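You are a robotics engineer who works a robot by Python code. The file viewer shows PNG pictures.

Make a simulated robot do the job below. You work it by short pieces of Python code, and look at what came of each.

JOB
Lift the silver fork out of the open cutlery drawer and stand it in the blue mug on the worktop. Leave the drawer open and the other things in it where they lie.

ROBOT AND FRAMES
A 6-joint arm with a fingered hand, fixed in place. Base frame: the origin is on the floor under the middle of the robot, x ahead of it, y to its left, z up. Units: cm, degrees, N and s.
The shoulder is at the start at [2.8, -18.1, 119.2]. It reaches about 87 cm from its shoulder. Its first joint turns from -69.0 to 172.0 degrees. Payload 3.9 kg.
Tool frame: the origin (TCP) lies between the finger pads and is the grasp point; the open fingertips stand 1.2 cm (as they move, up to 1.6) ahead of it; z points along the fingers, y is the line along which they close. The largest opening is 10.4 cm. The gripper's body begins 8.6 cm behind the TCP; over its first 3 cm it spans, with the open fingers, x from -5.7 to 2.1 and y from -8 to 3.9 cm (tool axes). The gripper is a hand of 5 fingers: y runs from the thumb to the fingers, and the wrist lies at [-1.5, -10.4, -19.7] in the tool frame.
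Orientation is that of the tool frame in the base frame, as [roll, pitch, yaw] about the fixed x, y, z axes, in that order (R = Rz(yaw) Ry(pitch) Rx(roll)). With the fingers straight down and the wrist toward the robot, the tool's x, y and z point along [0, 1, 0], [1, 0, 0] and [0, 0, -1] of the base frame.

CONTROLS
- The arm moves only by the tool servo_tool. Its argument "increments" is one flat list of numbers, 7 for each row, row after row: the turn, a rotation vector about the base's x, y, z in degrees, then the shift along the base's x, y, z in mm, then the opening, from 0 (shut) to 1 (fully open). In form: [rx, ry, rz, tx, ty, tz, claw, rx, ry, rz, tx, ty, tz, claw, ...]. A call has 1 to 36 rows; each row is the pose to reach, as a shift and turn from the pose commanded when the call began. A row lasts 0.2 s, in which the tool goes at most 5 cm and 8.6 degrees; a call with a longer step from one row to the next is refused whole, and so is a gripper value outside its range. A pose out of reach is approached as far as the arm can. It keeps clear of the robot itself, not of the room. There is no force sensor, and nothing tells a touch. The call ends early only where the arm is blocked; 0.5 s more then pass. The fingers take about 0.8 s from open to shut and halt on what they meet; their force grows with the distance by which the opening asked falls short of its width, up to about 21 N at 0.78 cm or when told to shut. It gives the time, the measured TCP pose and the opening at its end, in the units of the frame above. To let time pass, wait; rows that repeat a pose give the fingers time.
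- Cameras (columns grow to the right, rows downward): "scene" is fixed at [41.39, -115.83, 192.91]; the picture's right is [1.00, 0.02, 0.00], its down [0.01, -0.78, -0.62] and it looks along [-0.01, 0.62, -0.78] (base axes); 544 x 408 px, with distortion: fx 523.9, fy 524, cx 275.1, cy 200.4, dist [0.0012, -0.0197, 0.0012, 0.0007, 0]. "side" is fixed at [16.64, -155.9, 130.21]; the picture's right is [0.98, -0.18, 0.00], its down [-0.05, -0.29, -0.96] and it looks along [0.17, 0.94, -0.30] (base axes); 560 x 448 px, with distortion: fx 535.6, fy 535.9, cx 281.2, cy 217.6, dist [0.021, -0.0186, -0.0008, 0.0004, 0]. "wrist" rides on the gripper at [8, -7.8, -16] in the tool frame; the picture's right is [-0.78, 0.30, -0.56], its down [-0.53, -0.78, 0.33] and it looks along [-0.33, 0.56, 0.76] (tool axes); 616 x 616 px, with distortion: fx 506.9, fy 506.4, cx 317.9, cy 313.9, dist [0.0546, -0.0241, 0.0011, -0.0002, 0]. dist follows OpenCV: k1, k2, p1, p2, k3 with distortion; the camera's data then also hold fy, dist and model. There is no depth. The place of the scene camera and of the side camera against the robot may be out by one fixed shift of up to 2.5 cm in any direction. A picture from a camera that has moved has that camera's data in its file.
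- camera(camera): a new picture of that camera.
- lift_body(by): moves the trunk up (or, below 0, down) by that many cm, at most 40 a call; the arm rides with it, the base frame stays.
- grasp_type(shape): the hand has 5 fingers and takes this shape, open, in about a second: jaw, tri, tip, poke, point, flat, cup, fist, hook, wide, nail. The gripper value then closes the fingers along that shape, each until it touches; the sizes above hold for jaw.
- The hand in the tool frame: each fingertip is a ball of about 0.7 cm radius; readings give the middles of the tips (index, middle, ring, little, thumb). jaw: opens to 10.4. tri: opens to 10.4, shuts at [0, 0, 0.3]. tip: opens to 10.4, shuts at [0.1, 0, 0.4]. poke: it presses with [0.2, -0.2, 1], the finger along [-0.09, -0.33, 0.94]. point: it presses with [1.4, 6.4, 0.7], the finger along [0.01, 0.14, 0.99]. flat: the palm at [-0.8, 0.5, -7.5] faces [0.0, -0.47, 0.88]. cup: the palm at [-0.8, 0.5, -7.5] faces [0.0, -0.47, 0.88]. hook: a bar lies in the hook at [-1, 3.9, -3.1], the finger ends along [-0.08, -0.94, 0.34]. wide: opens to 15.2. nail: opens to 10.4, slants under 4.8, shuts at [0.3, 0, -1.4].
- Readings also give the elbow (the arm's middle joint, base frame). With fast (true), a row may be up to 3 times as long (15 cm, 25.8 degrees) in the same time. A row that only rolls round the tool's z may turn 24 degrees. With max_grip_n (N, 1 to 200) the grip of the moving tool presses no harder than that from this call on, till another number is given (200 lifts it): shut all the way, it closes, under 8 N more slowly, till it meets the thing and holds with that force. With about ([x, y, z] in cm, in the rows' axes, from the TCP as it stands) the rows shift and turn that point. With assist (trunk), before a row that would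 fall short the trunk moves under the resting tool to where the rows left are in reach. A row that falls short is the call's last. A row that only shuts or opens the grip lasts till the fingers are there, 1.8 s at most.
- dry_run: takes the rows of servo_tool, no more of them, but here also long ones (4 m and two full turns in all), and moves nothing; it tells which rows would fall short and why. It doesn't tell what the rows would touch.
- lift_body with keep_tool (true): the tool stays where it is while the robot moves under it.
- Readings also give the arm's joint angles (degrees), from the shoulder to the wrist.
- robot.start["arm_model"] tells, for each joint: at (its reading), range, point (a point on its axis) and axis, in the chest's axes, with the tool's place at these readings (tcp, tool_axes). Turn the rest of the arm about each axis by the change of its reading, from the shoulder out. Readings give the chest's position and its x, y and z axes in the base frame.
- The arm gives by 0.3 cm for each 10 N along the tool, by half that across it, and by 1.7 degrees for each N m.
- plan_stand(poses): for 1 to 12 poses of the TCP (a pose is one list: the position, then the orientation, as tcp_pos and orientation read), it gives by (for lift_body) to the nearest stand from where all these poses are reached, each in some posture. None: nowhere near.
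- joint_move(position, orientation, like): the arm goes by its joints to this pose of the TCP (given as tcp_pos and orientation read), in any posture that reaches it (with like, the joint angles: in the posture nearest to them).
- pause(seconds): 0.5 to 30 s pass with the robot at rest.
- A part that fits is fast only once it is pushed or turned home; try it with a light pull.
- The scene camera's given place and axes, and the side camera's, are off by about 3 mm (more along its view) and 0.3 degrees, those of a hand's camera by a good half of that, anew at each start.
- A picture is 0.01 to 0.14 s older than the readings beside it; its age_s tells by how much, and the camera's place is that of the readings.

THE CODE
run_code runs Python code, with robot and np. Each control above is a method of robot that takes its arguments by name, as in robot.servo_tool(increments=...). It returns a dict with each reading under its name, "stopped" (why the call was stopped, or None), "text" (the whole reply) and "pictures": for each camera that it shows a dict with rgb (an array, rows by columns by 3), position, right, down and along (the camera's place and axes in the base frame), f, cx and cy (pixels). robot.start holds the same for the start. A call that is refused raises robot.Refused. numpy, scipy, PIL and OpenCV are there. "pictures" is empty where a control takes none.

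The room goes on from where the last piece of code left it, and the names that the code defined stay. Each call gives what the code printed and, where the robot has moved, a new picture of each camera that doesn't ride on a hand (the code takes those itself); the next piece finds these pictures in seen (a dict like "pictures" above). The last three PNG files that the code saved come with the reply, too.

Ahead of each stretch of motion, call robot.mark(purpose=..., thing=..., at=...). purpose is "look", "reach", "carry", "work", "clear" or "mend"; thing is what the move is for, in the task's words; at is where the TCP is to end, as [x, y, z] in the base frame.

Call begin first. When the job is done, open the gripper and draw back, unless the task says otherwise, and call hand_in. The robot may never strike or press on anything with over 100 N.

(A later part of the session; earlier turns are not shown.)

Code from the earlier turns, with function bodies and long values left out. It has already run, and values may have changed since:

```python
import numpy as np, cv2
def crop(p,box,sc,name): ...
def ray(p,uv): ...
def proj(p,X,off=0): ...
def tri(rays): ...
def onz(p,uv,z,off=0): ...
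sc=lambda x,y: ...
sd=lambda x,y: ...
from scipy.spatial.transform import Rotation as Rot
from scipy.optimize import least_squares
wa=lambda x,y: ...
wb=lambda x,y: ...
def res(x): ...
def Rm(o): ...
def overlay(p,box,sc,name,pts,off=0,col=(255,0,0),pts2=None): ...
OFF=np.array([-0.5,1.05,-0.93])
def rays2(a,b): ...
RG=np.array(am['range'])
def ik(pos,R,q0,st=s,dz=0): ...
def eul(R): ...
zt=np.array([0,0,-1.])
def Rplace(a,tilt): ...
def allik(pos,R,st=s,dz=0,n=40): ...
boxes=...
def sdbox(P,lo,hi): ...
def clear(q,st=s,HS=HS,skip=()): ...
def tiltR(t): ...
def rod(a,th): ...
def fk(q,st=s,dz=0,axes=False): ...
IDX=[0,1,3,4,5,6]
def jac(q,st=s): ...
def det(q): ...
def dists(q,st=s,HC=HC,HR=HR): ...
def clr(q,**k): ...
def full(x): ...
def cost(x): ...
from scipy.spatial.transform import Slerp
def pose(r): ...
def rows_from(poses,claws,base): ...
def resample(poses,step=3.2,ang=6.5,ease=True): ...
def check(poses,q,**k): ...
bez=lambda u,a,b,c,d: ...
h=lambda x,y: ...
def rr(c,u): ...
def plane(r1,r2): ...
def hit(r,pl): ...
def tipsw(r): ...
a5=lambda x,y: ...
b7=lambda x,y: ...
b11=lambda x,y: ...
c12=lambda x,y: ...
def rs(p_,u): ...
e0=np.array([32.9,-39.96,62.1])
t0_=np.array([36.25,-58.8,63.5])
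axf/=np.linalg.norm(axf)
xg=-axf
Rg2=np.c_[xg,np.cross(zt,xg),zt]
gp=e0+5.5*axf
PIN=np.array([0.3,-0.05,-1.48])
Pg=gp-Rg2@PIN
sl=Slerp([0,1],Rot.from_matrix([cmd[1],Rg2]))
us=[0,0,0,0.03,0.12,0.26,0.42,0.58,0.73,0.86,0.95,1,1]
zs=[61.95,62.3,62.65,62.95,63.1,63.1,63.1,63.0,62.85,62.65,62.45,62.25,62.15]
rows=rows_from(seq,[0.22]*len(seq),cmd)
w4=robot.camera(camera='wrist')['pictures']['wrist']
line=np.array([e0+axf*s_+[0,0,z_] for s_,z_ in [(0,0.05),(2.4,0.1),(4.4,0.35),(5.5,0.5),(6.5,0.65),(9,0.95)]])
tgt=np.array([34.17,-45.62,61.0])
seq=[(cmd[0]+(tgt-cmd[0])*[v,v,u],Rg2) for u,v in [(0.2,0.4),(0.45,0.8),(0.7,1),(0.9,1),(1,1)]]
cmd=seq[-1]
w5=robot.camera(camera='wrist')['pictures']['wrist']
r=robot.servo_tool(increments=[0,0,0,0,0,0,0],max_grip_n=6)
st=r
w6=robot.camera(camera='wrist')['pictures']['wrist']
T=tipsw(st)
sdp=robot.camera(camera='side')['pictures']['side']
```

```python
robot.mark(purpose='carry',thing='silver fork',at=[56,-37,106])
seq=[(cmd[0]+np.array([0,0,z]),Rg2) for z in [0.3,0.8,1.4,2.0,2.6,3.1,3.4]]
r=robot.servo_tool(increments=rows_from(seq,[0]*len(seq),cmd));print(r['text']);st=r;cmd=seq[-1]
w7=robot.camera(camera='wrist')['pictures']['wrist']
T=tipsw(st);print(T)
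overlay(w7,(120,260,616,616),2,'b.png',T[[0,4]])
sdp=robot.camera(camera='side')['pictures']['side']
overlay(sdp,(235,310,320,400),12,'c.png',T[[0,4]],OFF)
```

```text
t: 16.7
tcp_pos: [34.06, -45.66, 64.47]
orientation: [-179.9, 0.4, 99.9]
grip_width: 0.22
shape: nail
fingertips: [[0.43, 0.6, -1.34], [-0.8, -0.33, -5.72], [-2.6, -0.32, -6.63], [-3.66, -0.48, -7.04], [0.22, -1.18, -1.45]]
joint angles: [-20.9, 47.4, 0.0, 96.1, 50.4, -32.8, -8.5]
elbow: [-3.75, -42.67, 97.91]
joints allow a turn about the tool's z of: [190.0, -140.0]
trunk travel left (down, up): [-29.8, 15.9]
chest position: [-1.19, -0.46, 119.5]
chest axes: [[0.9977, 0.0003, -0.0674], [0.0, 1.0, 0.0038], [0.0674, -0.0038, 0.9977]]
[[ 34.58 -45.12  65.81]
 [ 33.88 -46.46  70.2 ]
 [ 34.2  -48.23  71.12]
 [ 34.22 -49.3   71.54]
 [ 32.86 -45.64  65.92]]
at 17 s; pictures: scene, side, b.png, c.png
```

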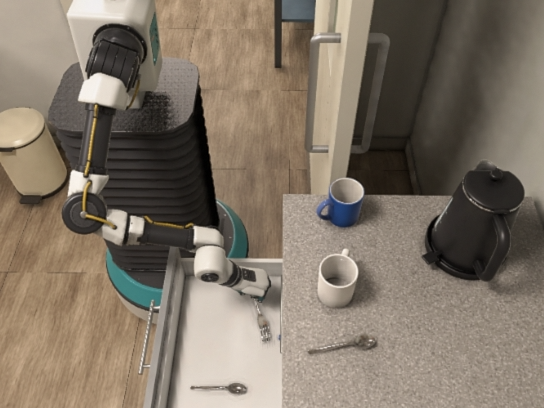

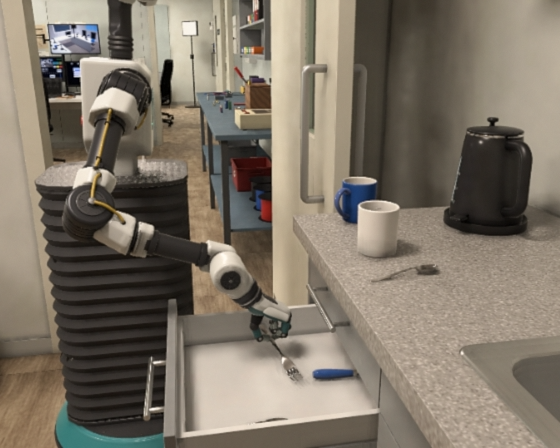

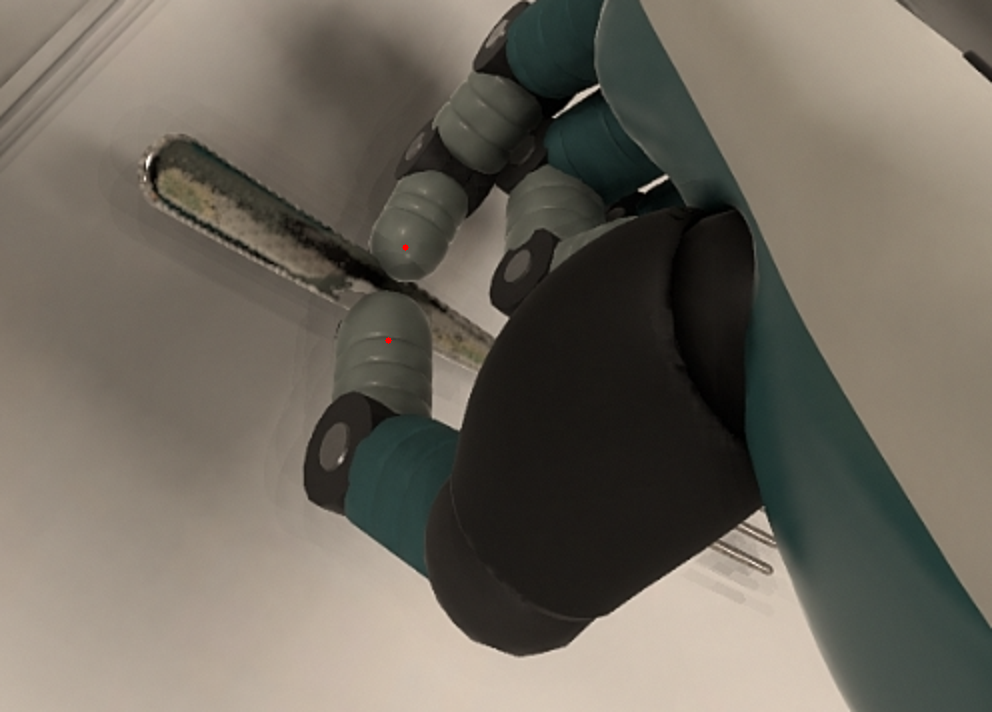

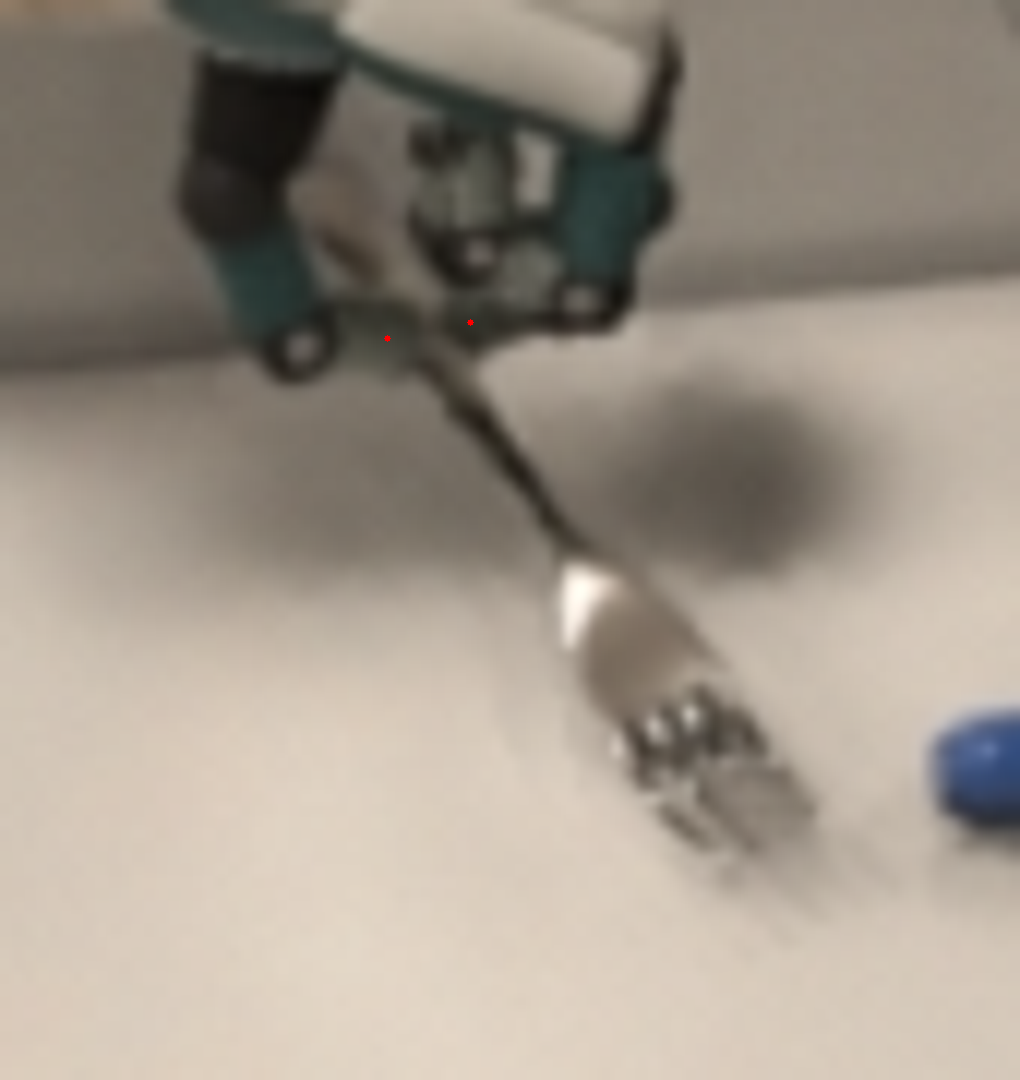

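```python
crop(seen['scene'],(235,280,290,350),14,'a.png')
crop(w7,(420,470,540,590),8,'b.png')
crop(seen['side'],(265,345,315,395),18,'c.png')
d2=lambda x,y:(120+x/2-.5,260+y/2-.5)
d12=lambda x,y:(235+x/12-.5,310+y/12-.5)
print('end',tri([ray(w7,d2(146,152)),rs(sdp,d12(322,165))]))
print('tine',tri([ray(w7,d2(773,572)),rs(sdp,d12(735,882))]))
```

```text
end (array([ 32.29, -40.32,  66.82]), [0.1, 0.1])
tine (array([ 36.81, -59.38,  62.52]), [0.04, 0.04])
at 17 s; pictures: a.png, b.png, c.png
```

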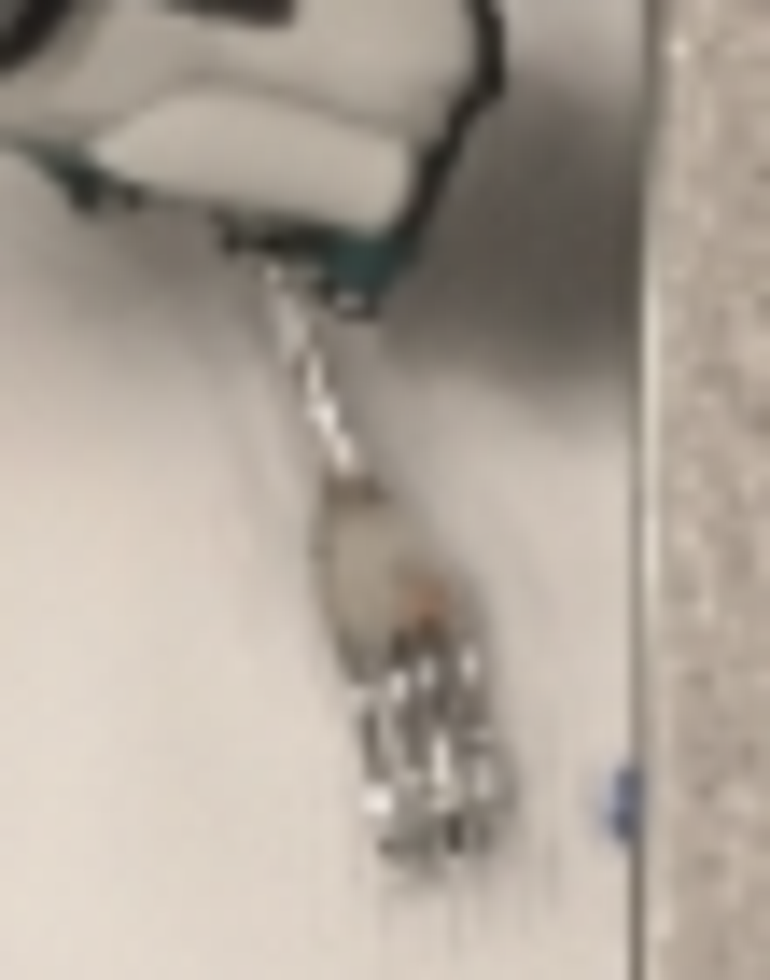

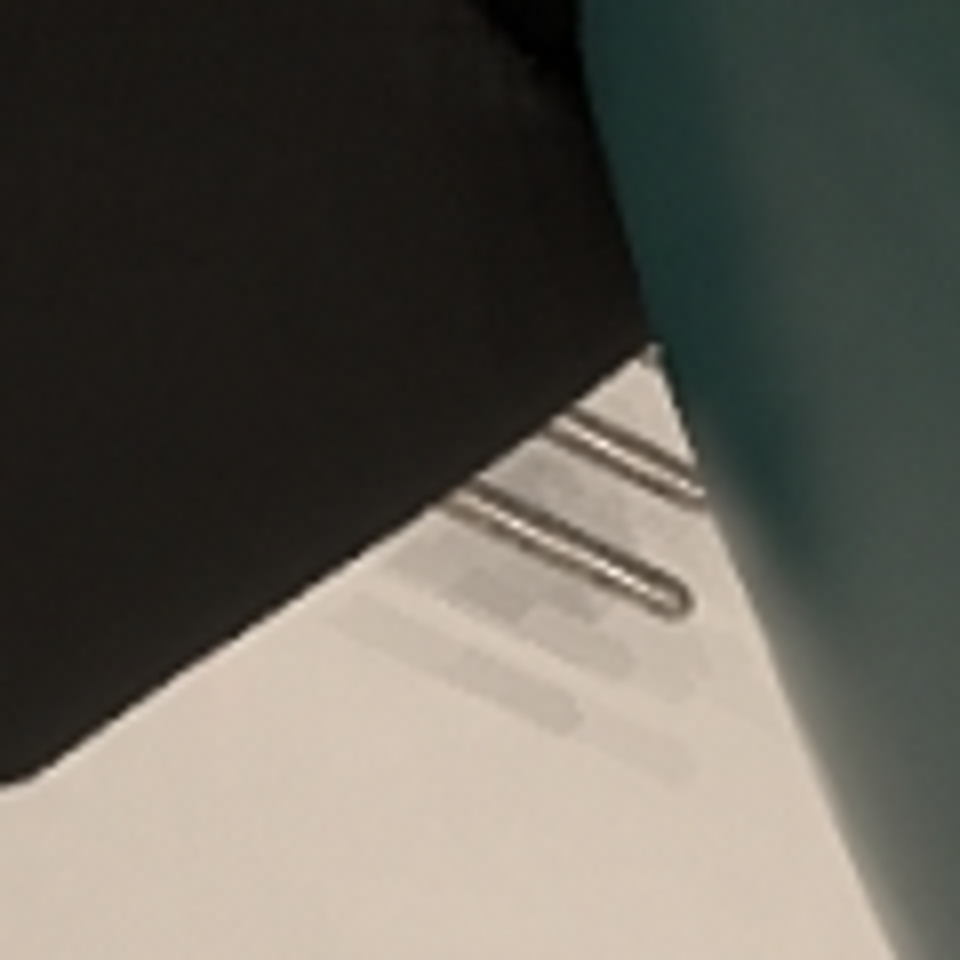

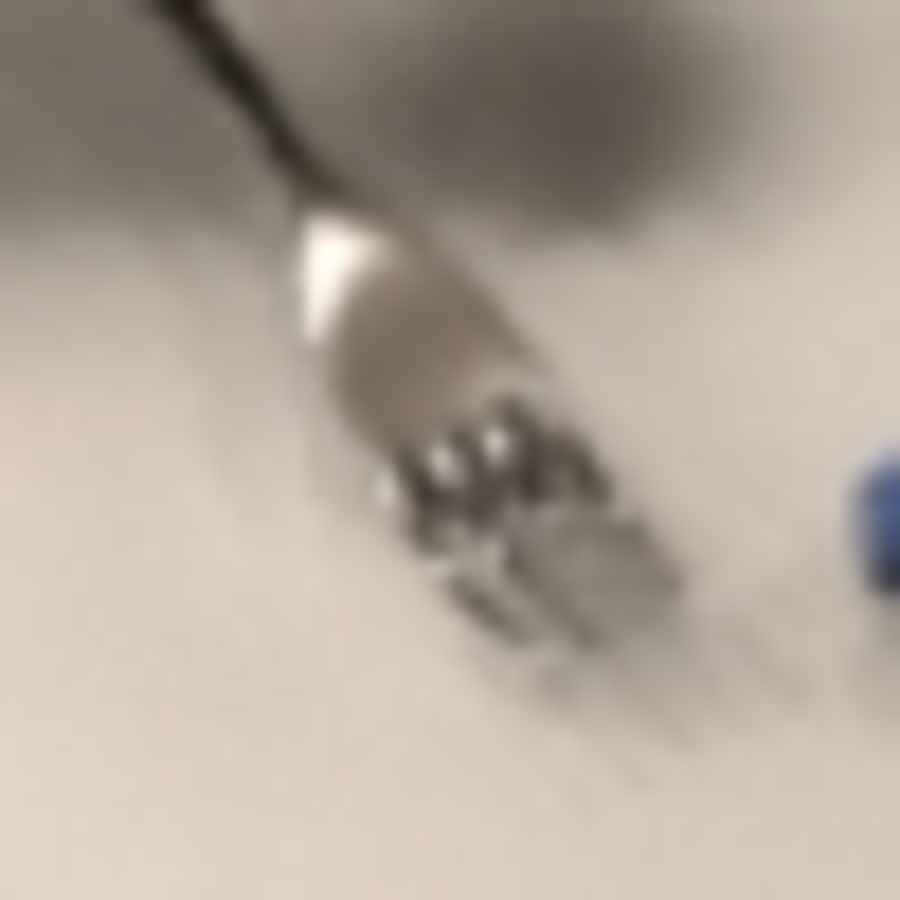

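```python
MUG=np.array([55.95,-38.35,100.6])
PINCH=np.array([0.3,-0.25,-0.95])
def forkpts(delta,ss=(-5.5,4,8,11,14)):
    d=np.array([-np.cos(np.radians(delta)),0,np.sin(np.radians(delta))]);return [PINCH+d*s_ for s_ in ss]
HS2=[([0.3,0.7,-1.4],.9),([0.3,-1.2,-1.4],.9),([0.3,-3.5,-1.6],1.1),([0.6,4.3,-4],1.3),([-4.2,4,-4.3],1.2),([-4,1,-4.5],1.1),([0,-5.5,-5],1.4),([0,-4.5,-8],2.2),
([0,2,-9],2.3),([-3.7,2,-9],2.3),([-1.5,-3,-12],4.0),([-1.5,-7,-16],4.0),([-1.5,-10.4,-19.7],5.5),([8,-7.8,-16],3)]
for dl in [20,45]:
    HS2+=[(list(v),1.2) for v in forkpts(dl,(-5.5,7,14))]
HC2=np.array([c for c,r in HS2]);HR2=np.array([r for c,r in HS2])
qn,_=ik(*cmd,np.array(st['joint angles']))
for a in [20,40,60,80]:
  for tilt in [35,50]:
    for z in [116,106]:
        d=np.array([np.cos(np.radians(a)),np.sin(np.radians(a)),0])
        pos=np.r_[(MUG+d*3)[:2],z]
        for q in allik(pos,Rplace(a,tilt),n=8):
            if q[4]>0 and q[5]<0: print(a,tilt,z,q.round(0),round(det(q),2),clr(q,HC=HC2[:14],HR=HR2[:14]))
```

```text
20 35 116 [ 45.  24.   0. 115.   3. -96.  86.] -1.15 ('trunk', 5.2, 18)
20 35 106 [ -31.  125.    0.  117.   10.  -47. -164.] 0.82 ('blue', 3.1, 4)
20 50 116 [-15. 141.   0. 117.  57. -39. 161.] 0.93 ('door', 9.6, 12)
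40 35 116 [-10. 114.   0. 116.  32. -26. 154.] 0.45 ('kettle', 12.2, 3)
40 35 116 [ 39.  43.   0. 116.  36. -84.  87.] -0.84 ('kettle', 12.2, 3)
40 35 106 [ 23.  44.   0. 117.  30. -68.  89.] -0.8 ('blue', 3.1, 4)
40 50 116 [  53.   30.    0.  109.   24. -105.   68.] -1.18 ('trunk', 8.9, 18)
40 50 106 [ 35.  33.   0. 113.  23. -90.  72.] -1.11 ('blue', 4.7, 4)
40 50 106 [-24. 123.   0. 114.  28. -27. 158.] 0.59 ('blue', 4.7, 4)
60 35 116 [ 39.  56.   0. 110.  65. -71.  71.] -0.82 ('kettle', 11.3, 3)
60 35 106 [ 22.  57.   0. 110.  62. -55.  69.] -0.69 ('blue', 3.1, 4)
60 50 106 [-23. 119.   0. 109.  43.  -8. 125.] 0.25 ('blue', 4.7, 4)
60 50 106 [ 33.  46.   0. 110.  50. -80.  61.] -1.02 ('blue', 4.7, 4)
80 35 116 [ 48.  54.   0.  95.  86. -79.  46.] -1.22 ('kettle', 10.8, 3)
80 35 106 [ 32.  56.   0.  96.  89. -66.  38.] -1.09 ('blue', 3.1, 4)
80 50 116 [ 55.  46.   0.  97.  70. -95.  42.] -1.35 ('kettle', 10.9, 3)
at 17 s; pictures: none, as the robot has not moved
```

```python
boxes['floor']=([13,-82,58],[50,-37,61.8])
BL=np.array([b[0] for b in boxes.values()],float);BH=np.array([b[1] for b in boxes.values()],float);BK=list(boxes)
from scipy.interpolate import CubicSpline
from math import comb
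def bezn(C,u): n=len(C)-1;return sum(comb(n,i)*u**i*(1-u)**(n-i)*C[i] for i in range(n+1))
def plan(qs,qe,HC,HR,inits,dmin=0.6,marg=5.5,N=26):
    def cost(x):
        C=[qs]+[full(v) for v in x.reshape(-1,6)]+[qe];out=[];prev=None
        for i,u in enumerate(np.linspace(0,1,N)):
            q=bezn(C,u);D,p_,R_=dists(q,HC=HC,HR=HR)
            m=np.full(len(BK),marg);m[BK.index('floor')]=min(marg,-1.5+u*45);m[BK.index('cab')]=min(marg,3+u*20);m[BK.index('wallL')]=min(marg,1+u*15)
            out.append(5*np.maximum(0,m-D.min(1)));out.append([60*max(0,det(q)+dmin)])
            if prev is not None:
                out.append(0.5*(p_-prev[0]));out.append(0.15*np.degrees(Rot.from_matrix(R_@prev[1].T).as_rotvec()));out.append(0.15*(q-prev[2]))
            prev=(p_,R_,q)
        return np.concatenate(out)
    best=None
    for x0 in inits:
        n=len(x0)//6
        r=least_squares(cost,np.array(x0,float),bounds=(np.tile(RG[IDX,0]-20,n),np.tile(RG[IDX,1]+5,n)),max_nfev=30,diff_step=1e-3);print(r.cost)
        if best is None or r.cost<best.cost: best=r
    return [qs]+[full(v) for v in best.x.reshape(-1,6)]+[qe]
qe,e=ik(np.array([56,-37,120.]),Rplace(70,42),[45,50,0,100,70,-85,55]);print(qe,e,det(qe))
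Cc=plan(qn,qe,HC2,HR2,[[-25,55,105,60,-60,0,-5,55,115,80,-95,20,30,55,115,80,-95,50],[-25,50,110,50,-50,20,-10,50,125,60,-70,50,30,50,120,70,-90,60]])
for u in np.linspace(0,1,21):
    q=bezn(Cc,u);p_,R_,J=fk(q);print(round(u,2),p_,R_[:,2],R_[:,0],q.round(0),round(det(q),2),clr(q,HC=HC2,HR=HR2))
```

```text
[ 53.67  52.42   0.   100.38  72.5  -88.01  55.82] 8.666736011028279e-13 -1.127036206764193
235.35399728357004
239.3984528983097
0.0 [ 34.17 -45.62  64.4 ] [-0.  0. -1.] [-0.18  0.98 -0.  ] [-20.  47.   0.  95.  53. -32. -11.] -0.82 ('floor', -2.6, 18)
0.05 [ 29.42 -53.56  65.8 ] [-0.3  -0.29 -0.91] [-0.23  0.95 -0.22] [-19.  51.   0.  94.  38. -51.  -7.] -0.96 ('floor', -3.1, 19)
0.1 [ 25.88 -58.41  69.47] [-0.5  -0.45 -0.74] [-0.3   0.89 -0.35] [-18.  54.   0.  94.  32. -68.  -7.] -0.94 ('floor', 3.3, 19)
0.15 [ 23.42 -59.95  73.2 ] [-0.62 -0.51 -0.59] [-0.36  0.86 -0.36] [-17.  57.   0.  96.  31. -81.  -9.] -0.86 ('wallR', 5.2, 19)
0.2 [ 21.9  -59.09  76.14] [-0.7  -0.51 -0.5 ] [-0.44  0.86 -0.27] [-15.  58.   0.  99.  35. -92. -14.] -0.77 ('front', 5.4, 19)
0.25 [ 21.21 -56.75  78.4 ] [-0.74 -0.5  -0.46] [-0.5   0.86 -0.12] [ -13.   60.    0.  102.   42. -102.  -19.] -0.68 ('worktop', 5.5, 12)
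0.3 [ 21.24 -53.64  80.37] [-0.75 -0.48 -0.46] [-0.56  0.82  0.06] [ -10.   61.    0.  105.   52. -109.  -23.] -0.61 ('worktop', 5.5, 12)
0.35 [ 21.8  -50.25  82.45] [-0.74 -0.45 -0.5 ] [-0.62  0.75  0.24] [  -6.   61.    0.  108.   63. -114.  -26.] -0.58 ('worktop', 5.8, 11)
0.4 [ 22.72 -46.94  84.86] [-0.72 -0.41 -0.55] [-0.66  0.65  0.38] [  -2.   62.    0.  110.   75. -119.  -27.] -0.58 ('worktop', 5.7, 10)
0.45 [ 23.85 -43.93  87.71] [-0.71 -0.36 -0.6 ] [-0.69  0.55  0.48] [   3.   63.    0.  112.   86. -121.  -26.] -0.61 ('worktop', 5.8, 10)
0.5 [ 25.09 -41.37  90.97] [-0.7  -0.3  -0.65] [-0.7   0.48  0.53] [   9.   64.    0.  113.   96. -123.  -23.] -0.64 ('worktop', 5.2, 9)
0.55 [ 26.42 -39.28  94.53] [-0.69 -0.24 -0.68] [-0.69  0.47  0.55] [  15.   65.    0.  113.  105. -123.  -18.] -0.67 ('worktop', 6.3, 9)
0.6 [ 27.89 -37.61  98.28] [-0.7  -0.15 -0.7 ] [-0.66  0.51  0.55] [  21.   66.    0.  113.  112. -123.  -10.] -0.7 ('worktop', 6.4, 16)
0.65 [ 29.59 -36.3  102.09] [-0.69 -0.04 -0.72] [-0.6   0.6   0.54] [  28.   67.    0.  112.  116. -121.    0.] -0.73 ('worktop', 5.7, 16)
0.7 [ 31.7  -35.32 105.86] [-0.67  0.09 -0.74] [-0.48  0.71  0.53] [  34.   68.    0.  110.  118. -119.   11.] -0.76 ('worktop', 6.9, 16)
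0.75 [ 34.37 -34.71 109.52] [-0.61  0.26 -0.75] [-0.31  0.79  0.53] [  40.   68.    0.  108.  117. -116.   23.] -0.79 ('worktop', 9.2, 16)
0.8 [ 37.74 -34.59 112.99] [-0.5   0.44 -0.75] [-0.1   0.83  0.55] [  46.   67.    0.  105.  113. -112.   35.] -0.83 ('worktop', 11.0, 19)
0.85 [ 41.79 -35.07 116.13] [-0.33  0.59 -0.73] [0.09 0.79 0.6 ] [  50.   66.    0.  103.  106. -107.   45.] -0.88 ('blue', 10.3, 16)
0.9 [ 46.35 -36.02 118.66] [-0.12  0.7  -0.71] [0.22 0.71 0.67] [  53.   63.    0.  101.   97. -102.   53.] -0.94 ('blue', 7.3, 19)
0.95 [ 51.19 -36.96 120.13] [ 0.08  0.73 -0.68] [0.27 0.64 0.72] [ 54.  59.   0. 100.  86. -95.  57.] -1.02 ('blue', 5.3, 19)
1.0 [ 56. -37. 120.] [ 0.25  0.7  -0.67] [0.23 0.63 0.74] [ 54.  52.   0. 100.  73. -88.  56.] -1.13 ('blue', 5.0, 19)
at 17 s; pictures: none, as the robot has not moved
```

```python
crop(w7,(240,340,380,460),8,'a.png')
crop(w6,(240,340,380,460),8,'b.png')
for pos in [[33,-46,66],[32,-46,67],[31.5,-46,67.5]]:
    qq,e=ik(np.array(pos),Rg2,qn);print(pos,qq,round(e,2),round(det(qq),2))
```

```text
[33, -46, 66] [-25.93  52.63   0.    98.74  52.27 -28.75  -4.7 ] 0.0 -0.63
[32, -46, 67] [-30.75  56.52   0.   101.37  50.04 -25.11   1.33] 0.0 -0.49
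[31.5, -46, 67.5] [-33.42  58.68   0.   102.54  48.23 -22.93   5.1 ] 0.0 -0.42
at 17 s; pictures: a.png, b.png
```

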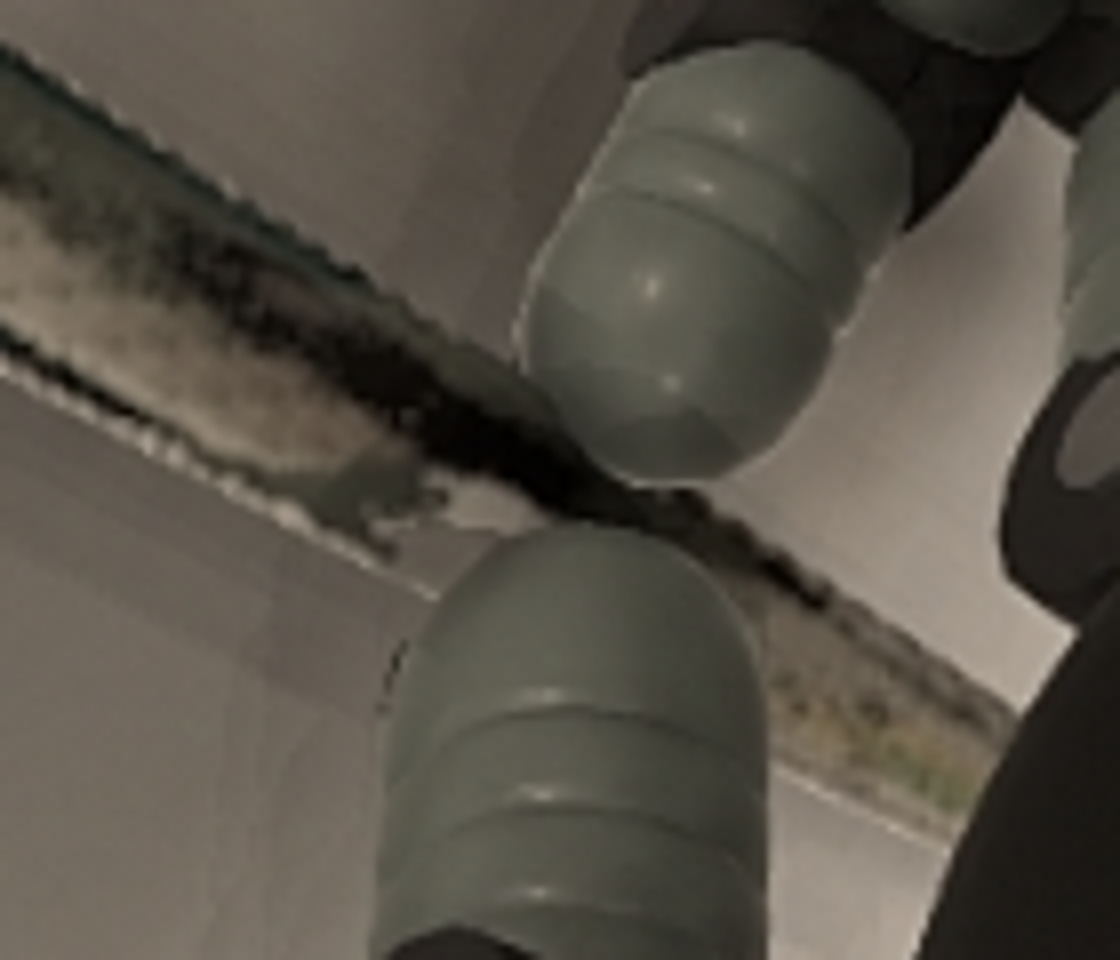

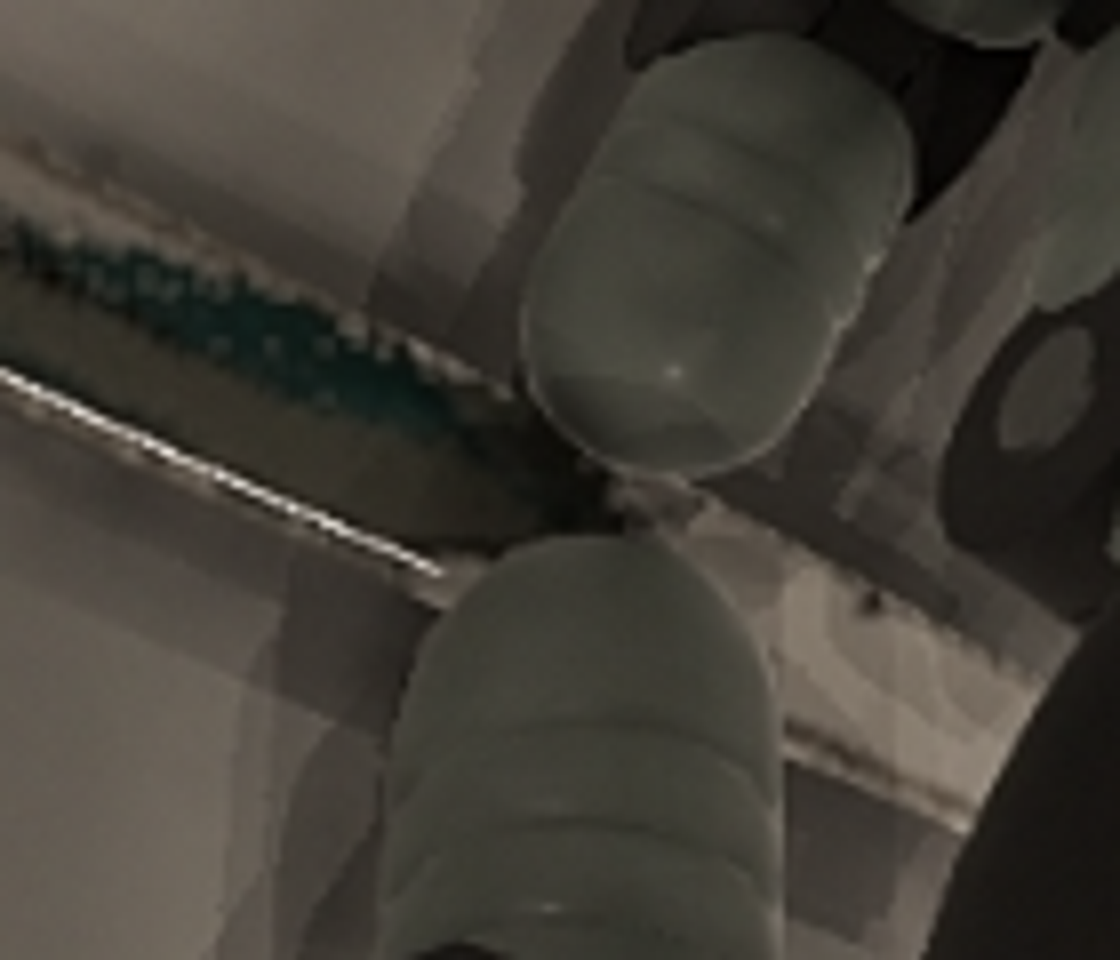

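```python
tgt=np.array([33.0,-46.1,66.9])
seq=[(cmd[0]+(tgt-cmd[0])*[v,v,u],Rg2) for u,v in [(0.03,0),(0.15,0.05),(0.32,0.2),(0.5,0.4),(0.66,0.6),(0.8,0.78),(0.92,0.92),(1,1)]]
r=robot.servo_tool(increments=rows_from(seq,[0]*len(seq),cmd),max_grip_n=10);print(r['text']);st=r;cmd=seq[-1]
w8=robot.camera(camera='wrist')['pictures']['wrist']
T=tipsw(st);print(T)
overlay(w8,(120,260,616,616),2,'b.png',T[[0,4]])
sdp=robot.camera(camera='side')['pictures']['side']
overlay(sdp,(235,300,320,390),12,'c.png',T[[0,4]],OFF)
```

```text
t: 18.5
tcp_pos: [33.11, -46.3, 66.93]
orientation: [-179.8, 0.3, 99.9]
grip_width: 0.14
shape: nail
fingertips: [[0.44, 0.52, -1.29], [-0.8, -0.24, -5.9], [-2.49, -0.43, -6.65], [-3.66, -0.48, -7.04], [0.22, -1.18, -1.45]]
joint angles: [-28.1, 55.3, 0.0, 101.0, 49.4, -28.0, 0.6]
elbow: [-4.56, -45.2, 101.54]
joints allow a turn about the tool's z of: [160.0, -120.0]
trunk travel left (down, up): [-29.8, 15.9]
chest position: [-1.19, -0.48, 119.5]
chest axes: [[0.9977, 0.0003, -0.0674], [0.0, 1.0, 0.004], [0.0674, -0.004, 0.9977]]
[[ 33.55 -45.77  68.22]
 [ 33.03 -47.1   72.83]
 [ 33.13 -48.79  73.59]
 [ 33.28 -49.95  73.99]
 [ 31.91 -46.28  68.38]]
at 19 s; pictures: scene, side, b.png, c.png
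```

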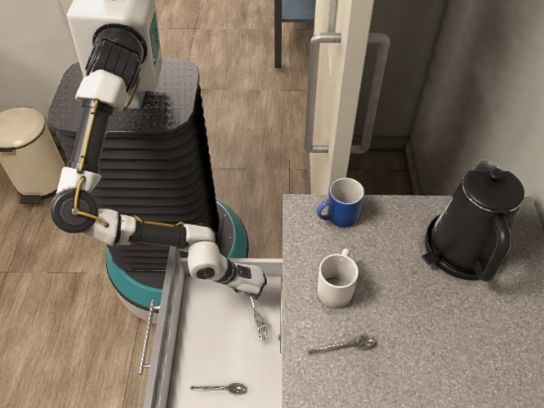

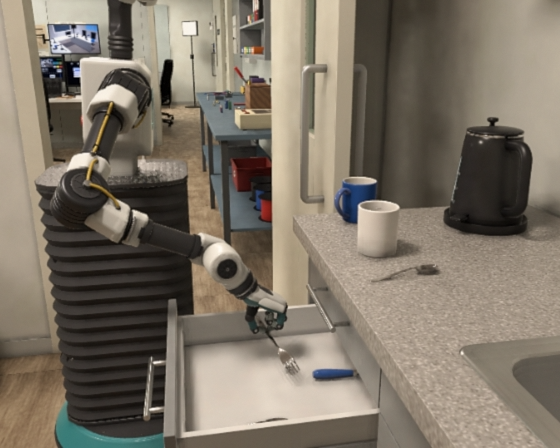

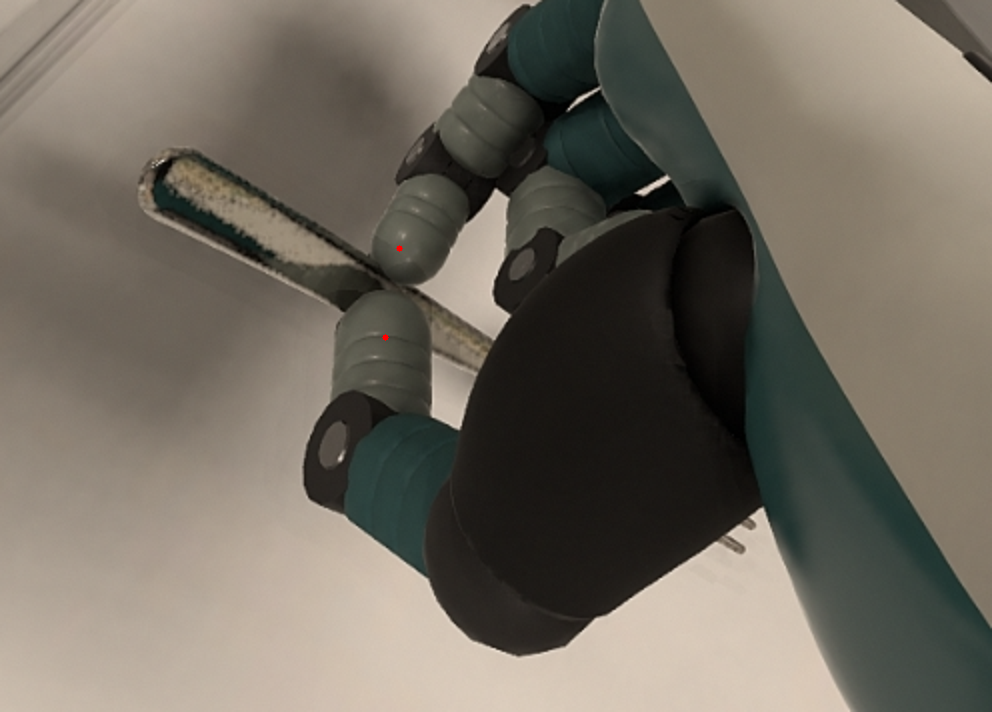

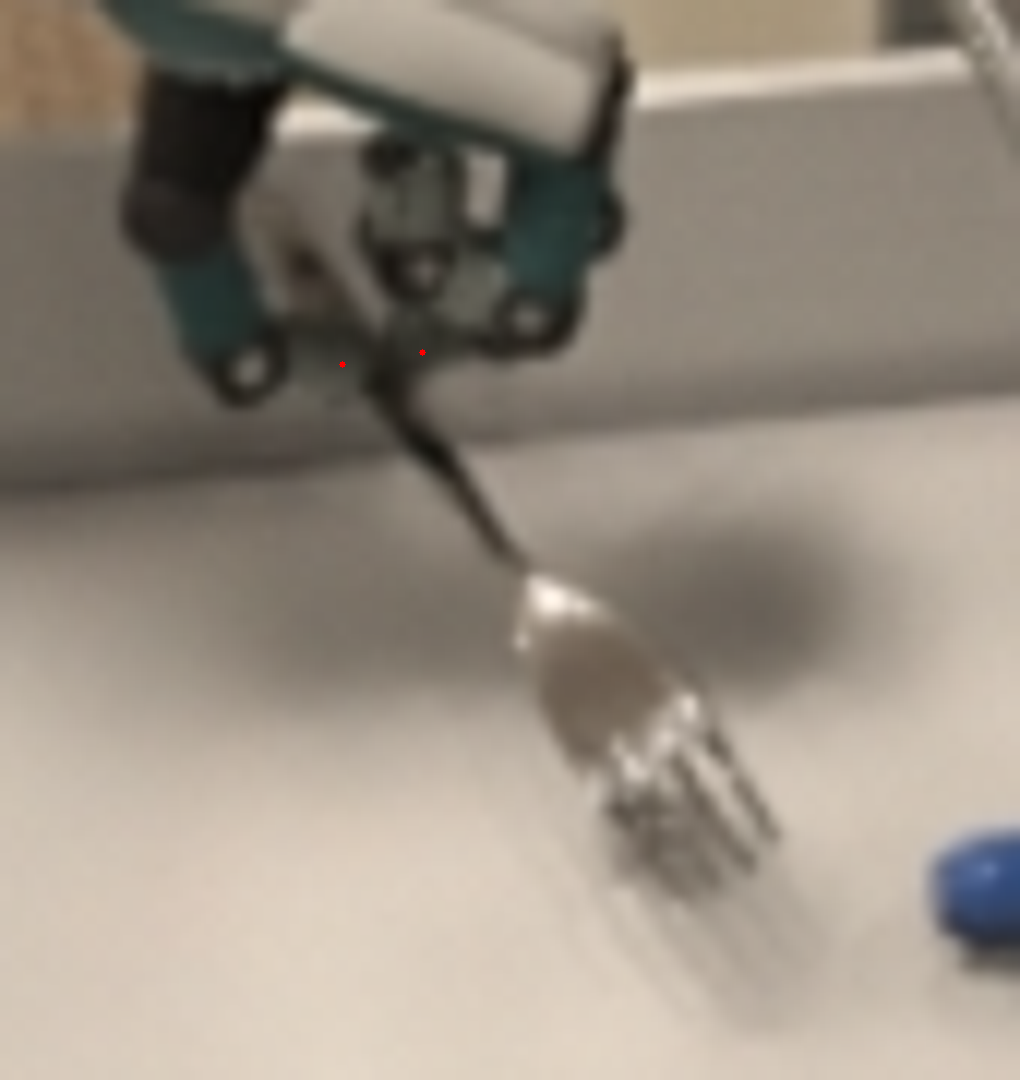

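```python
d12=lambda x,y:(235+x/12-.5,300+y/12-.5)
E,e1=tri([ray(w8,d2(146,165)),rs(sdp,d12(268,190))]);Tn,e2=tri([ray(w8,d2(745,551)),rs(sdp,d12(690,905))])
p_,R_=pose(st);print(E,e1,R_.T@(E-p_));print(Tn,e2,R_.T@(Tn-p_))
crop(seen['scene'],(235,280,290,350),14,'a.png')
stH=dict(st);stH['chest position']=list(np.array(st['chest position'])+[0,0,14])
HS2=HS2[:14]+[(list(v),1.2) for dl in [18,35] for v in forkpts(dl,(-5.5,7,14))]
HC2=np.array([c for c,r in HS2]);HR2=np.array([r for c,r in HS2])
def plan(qs,qe,HC,HR,inits,stt,dmin=0.45,marg=4.5,N=24):
    def cost(x):
        C=[qs]+[full(v) for v in x.reshape(-1,6)]+[qe];out=[];prev=None
        for i,u in enumerate(np.linspace(0,1,N)):
            q=bezn(C,u);D,p_,R_=dists(q,st=stt,HC=HC,HR=HR)
            m=np.full(len(BK),min(marg,2+u*20))
            out.append(6*np.maximum(0,m-D.min(1)));out.append([60*max(0,det(q)+dmin)])
            out.append(np.maximum(0,np.maximum(RG[IDX,0]+10-q[IDX],q[IDX]-RG[IDX,1]+10)))
            if prev is not None:
                out.append(0.5*(p_-prev[0]));out.append(0.25*np.degrees(Rot.from_matrix(R_@prev[1].T).as_rotvec()));out.append(0.15*(q-prev[2]))
            prev=(p_,R_,q)
        return np.concatenate(out)
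    best=None
    for x0 in inits:
        r=least_squares(cost,np.array(x0,float),max_nfev=30,diff_step=1e-3);print(r.cost)
        if best is None or r.cost<best.cost: best=r
    return [qs]+[full(v) for v in best.x.reshape(-1,6)]+[qe]
qn,_=ik(*cmd,np.array(st['joint angles']),st)
qe,e=ik(np.array([56,-37,120.]),Rplace(78,42),[25,60,0,100,70,-65,55],stH);print(qe,e,det(qe))
print(ik(np.array([56,-36,106.]),Rplace(78,42),qe,stH))
Cc=plan(qn,qe,HC2,HR2,[[-20,60,100,70,-50,0,0,65,105,90,-70,20,15,65,100,90,-70,40]],stH)
for u in np.linspace(0,1,21):
    q=bezn(Cc,u);p_,R_,J=fk(q,stH);print(round(u,2),p_,R_[:,2],R_[:,0],q.round(0),round(det(q),2),clr(q,st=stH,HC=HC2,HR=HR2))
```

```text
[ 31.1  -41.11  69.44] [0.13, 0.13] [ 5.44 -1.1  -2.53]
[ 36.   -59.43  64.63] [0.01, 0.01] [-13.42   0.6    2.37]
[ 32.48  56.68   0.    98.11  82.88 -69.12  39.62] 5.006525465158048e-11 -1.0348747802631526
(array([ 20.39,  48.43,   0.  ,  93.2 ,  79.  , -58.5 ,  27.71]), np.float64(1.867977784648541e-13))
72.77870577640918
0.0 [ 33.  -46.1  80.9] [-0.  0. -1.] [-0.18  0.98 -0.  ] [-27.  55.   0. 100.  52. -28.  -3.] -0.58 ('worktop', 3.1, 4)
0.05 [ 30.51 -49.6   83.36] [-0.3   0.09 -0.95] [-0.13  0.98  0.14] [-22.  65.   0.  94.  75. -47.  -9.] -0.63 ('worktop', 3.4, 9)
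0.1 [ 29.61 -49.57  88.22] [-0.44  0.22 -0.87] [-0.1   0.95  0.3 ] [-18.  72.   0.  91.  93. -59. -12.] -0.6 ('worktop', 4.0, 9)
0.15 [ 29.93 -48.13  93.08] [-0.5   0.34 -0.8 ] [-0.08  0.9   0.43] [-15.  78.   0.  89. 106. -67. -14.] -0.55 ('worktop', 4.5, 4)
0.2 [ 30.9  -46.27  97.08] [-0.51  0.43 -0.75] [-0.06  0.84  0.53] [-12.  81.   0.  89. 116. -70. -14.] -0.5 ('worktop', 5.7, 4)
0.25 [ 32.21 -44.41 100.08] [-0.49  0.51 -0.71] [-0.04  0.8   0.6 ] [-11.  83.   0.  89. 123. -71. -12.] -0.47 ('worktop', 7.4, 4)
0.3 [ 33.73 -42.69 102.27] [-0.46  0.57 -0.68] [-0.02  0.76  0.65] [ -9.  84.   0.  90. 127. -70. -10.] -0.46 ('white', 7.8, 9)
0.35 [ 35.35 -41.21 103.91] [-0.41  0.63 -0.66] [0.01 0.73 0.69] [ -8.  85.   0.  91. 130. -68.  -7.] -0.45 ('worktop', 6.6, 16)
0.4 [ 37.03 -40.   105.27] [-0.37  0.67 -0.64] [0.03 0.7  0.71] [ -6.  85.   0.  93. 131. -66.  -4.] -0.45 ('worktop', 5.5, 16)
0.45 [ 38.71 -39.09 106.55] [-0.32  0.71 -0.63] [0.06 0.68 0.73] [ -5.  84.   0.  94. 131. -63.  -0.] -0.45 ('worktop', 4.8, 16)
0.5 [ 40.32 -38.49 107.91] [-0.27  0.73 -0.62] [0.08 0.66 0.75] [ -2.  84.   0.  95. 131. -61.   4.] -0.45 ('worktop', 4.5, 19)
0.55 [ 41.81 -38.19 109.4 ] [-0.23  0.75 -0.62] [0.09 0.65 0.76] [ -0.  83.   0.  96. 129. -60.   7.] -0.45 ('worktop', 4.7, 19)
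0.6 [ 43.14 -38.16 111.04] [-0.19  0.76 -0.62] [0.1  0.64 0.76] [  3.  83.   0.  96. 128. -60.  11.] -0.46 ('worktop', 5.9, 19)
0.65 [ 44.29 -38.37 112.76] [-0.16  0.77 -0.62] [0.1  0.64 0.76] [  6.  82.   0.  96. 125. -61.  14.] -0.47 ('blue', 6.2, 16)
0.7 [ 45.27 -38.78 114.49] [-0.14  0.76 -0.63] [0.11 0.64 0.76] [ 10.  81.   0.  96. 122. -62.  17.] -0.5 ('blue', 5.5, 19)
0.75 [ 46.15 -39.31 116.1 ] [-0.12  0.76 -0.64] [0.11 0.65 0.75] [ 14.  79.   0.  96. 119. -64.  20.] -0.53 ('blue', 5.0, 19)
0.8 [ 47.06 -39.84 117.47] [-0.09  0.75 -0.66] [0.12 0.66 0.74] [ 18.  77.   0.  95. 115. -67.  23.] -0.58 ('blue', 4.9, 19)
0.85 [ 48.22 -40.19 118.49] [-0.06  0.74 -0.67] [0.13 0.67 0.73] [ 22.  74.   0.  95. 109. -69.  27.] -0.66 ('blue', 4.8, 19)
0.9 [ 49.91 -40.11 119.11] [-0.02  0.73 -0.69] [0.14 0.68 0.72] [ 26.  70.   0.  95. 103. -71.  30.] -0.76 ('blue', 4.6, 19)
0.95 [ 52.45 -39.2  119.47] [ 0.05  0.72 -0.69] [0.15 0.68 0.72] [ 30.  65.   0.  96.  94. -71.  35.] -0.89 ('blue', 4.7, 19)
1.0 [ 56. -37. 120.] [ 0.15  0.73 -0.67] [0.14 0.65 0.74] [ 32.  57.   0.  98.  83. -69.  40.] -1.03 ('blue', 5.1, 19)
at 19 s; pictures: a.png
```

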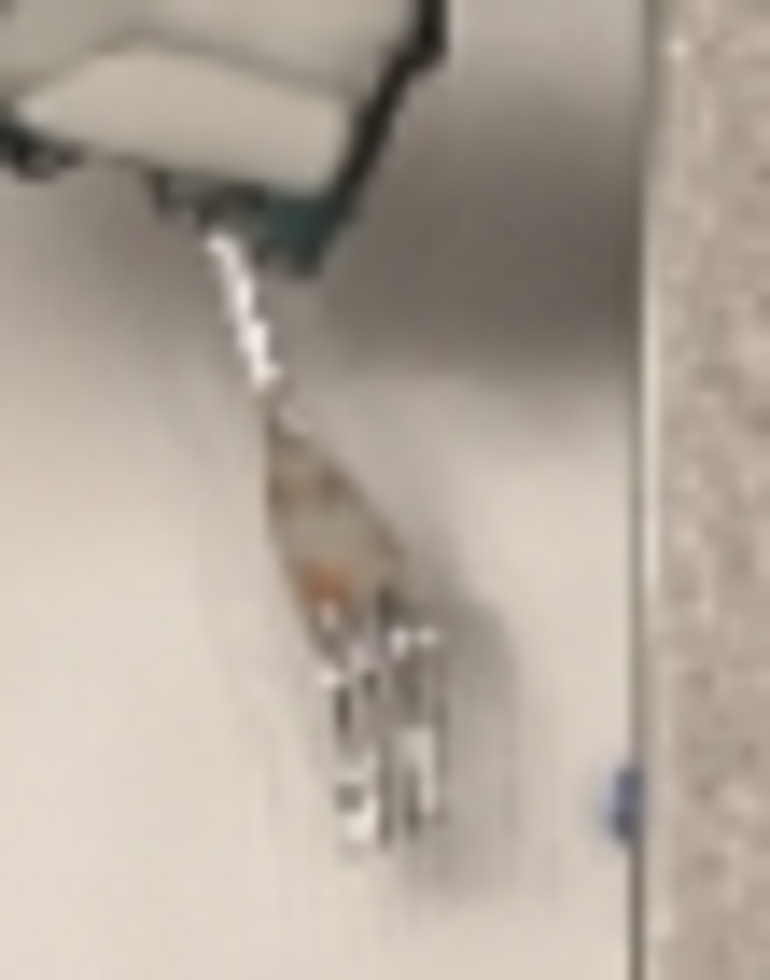

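```python
r=robot.lift_body(by=15);print(r['text']);st=r
w9=robot.camera(camera='wrist')['pictures']['wrist']
T=tipsw(st);print(T)
overlay(w9,(120,260,616,616),2,'b.png',T[[0,4]])
sdp=robot.camera(camera='side')['pictures']['side']
overlay(sdp,(235,240,325,335),11,'c.png',T[[0,4]],OFF)
```

```text
t: 21.0
tcp_pos: [32.91, -46.14, 81.94]
orientation: [-179.8, 0.3, 99.9]
grip_width: 0.02
shape: nail
fingertips: [[0.44, 0.52, -1.29], [-0.8, -0.24, -5.9], [-2.49, -0.43, -6.65], [-3.66, -0.48, -7.04], [0.29, -1.28, -1.31]]
joint angles: [-26.2, 51.6, 0.0, 98.7, 50.9, -32.6, -4.3]
elbow: [-5.54, -44.04, 114.67]
trunk travel left (down, up): [-44.8, 0.9]
chest position: [-3.13, -0.53, 134.32]
chest axes: [[1.0, 0.0, 0.0], [0.0, 1.0, 0.0039], [0.0, -0.0039, 1.0]]
[[ 33.35 -45.61  83.23]
 [ 32.83 -46.94  87.84]
 [ 32.93 -48.63  88.6 ]
 [ 33.08 -49.79  89.  ]
 [ 31.6  -46.07  83.25]]
at 21 s; pictures: scene, side, b.png, c.png
```

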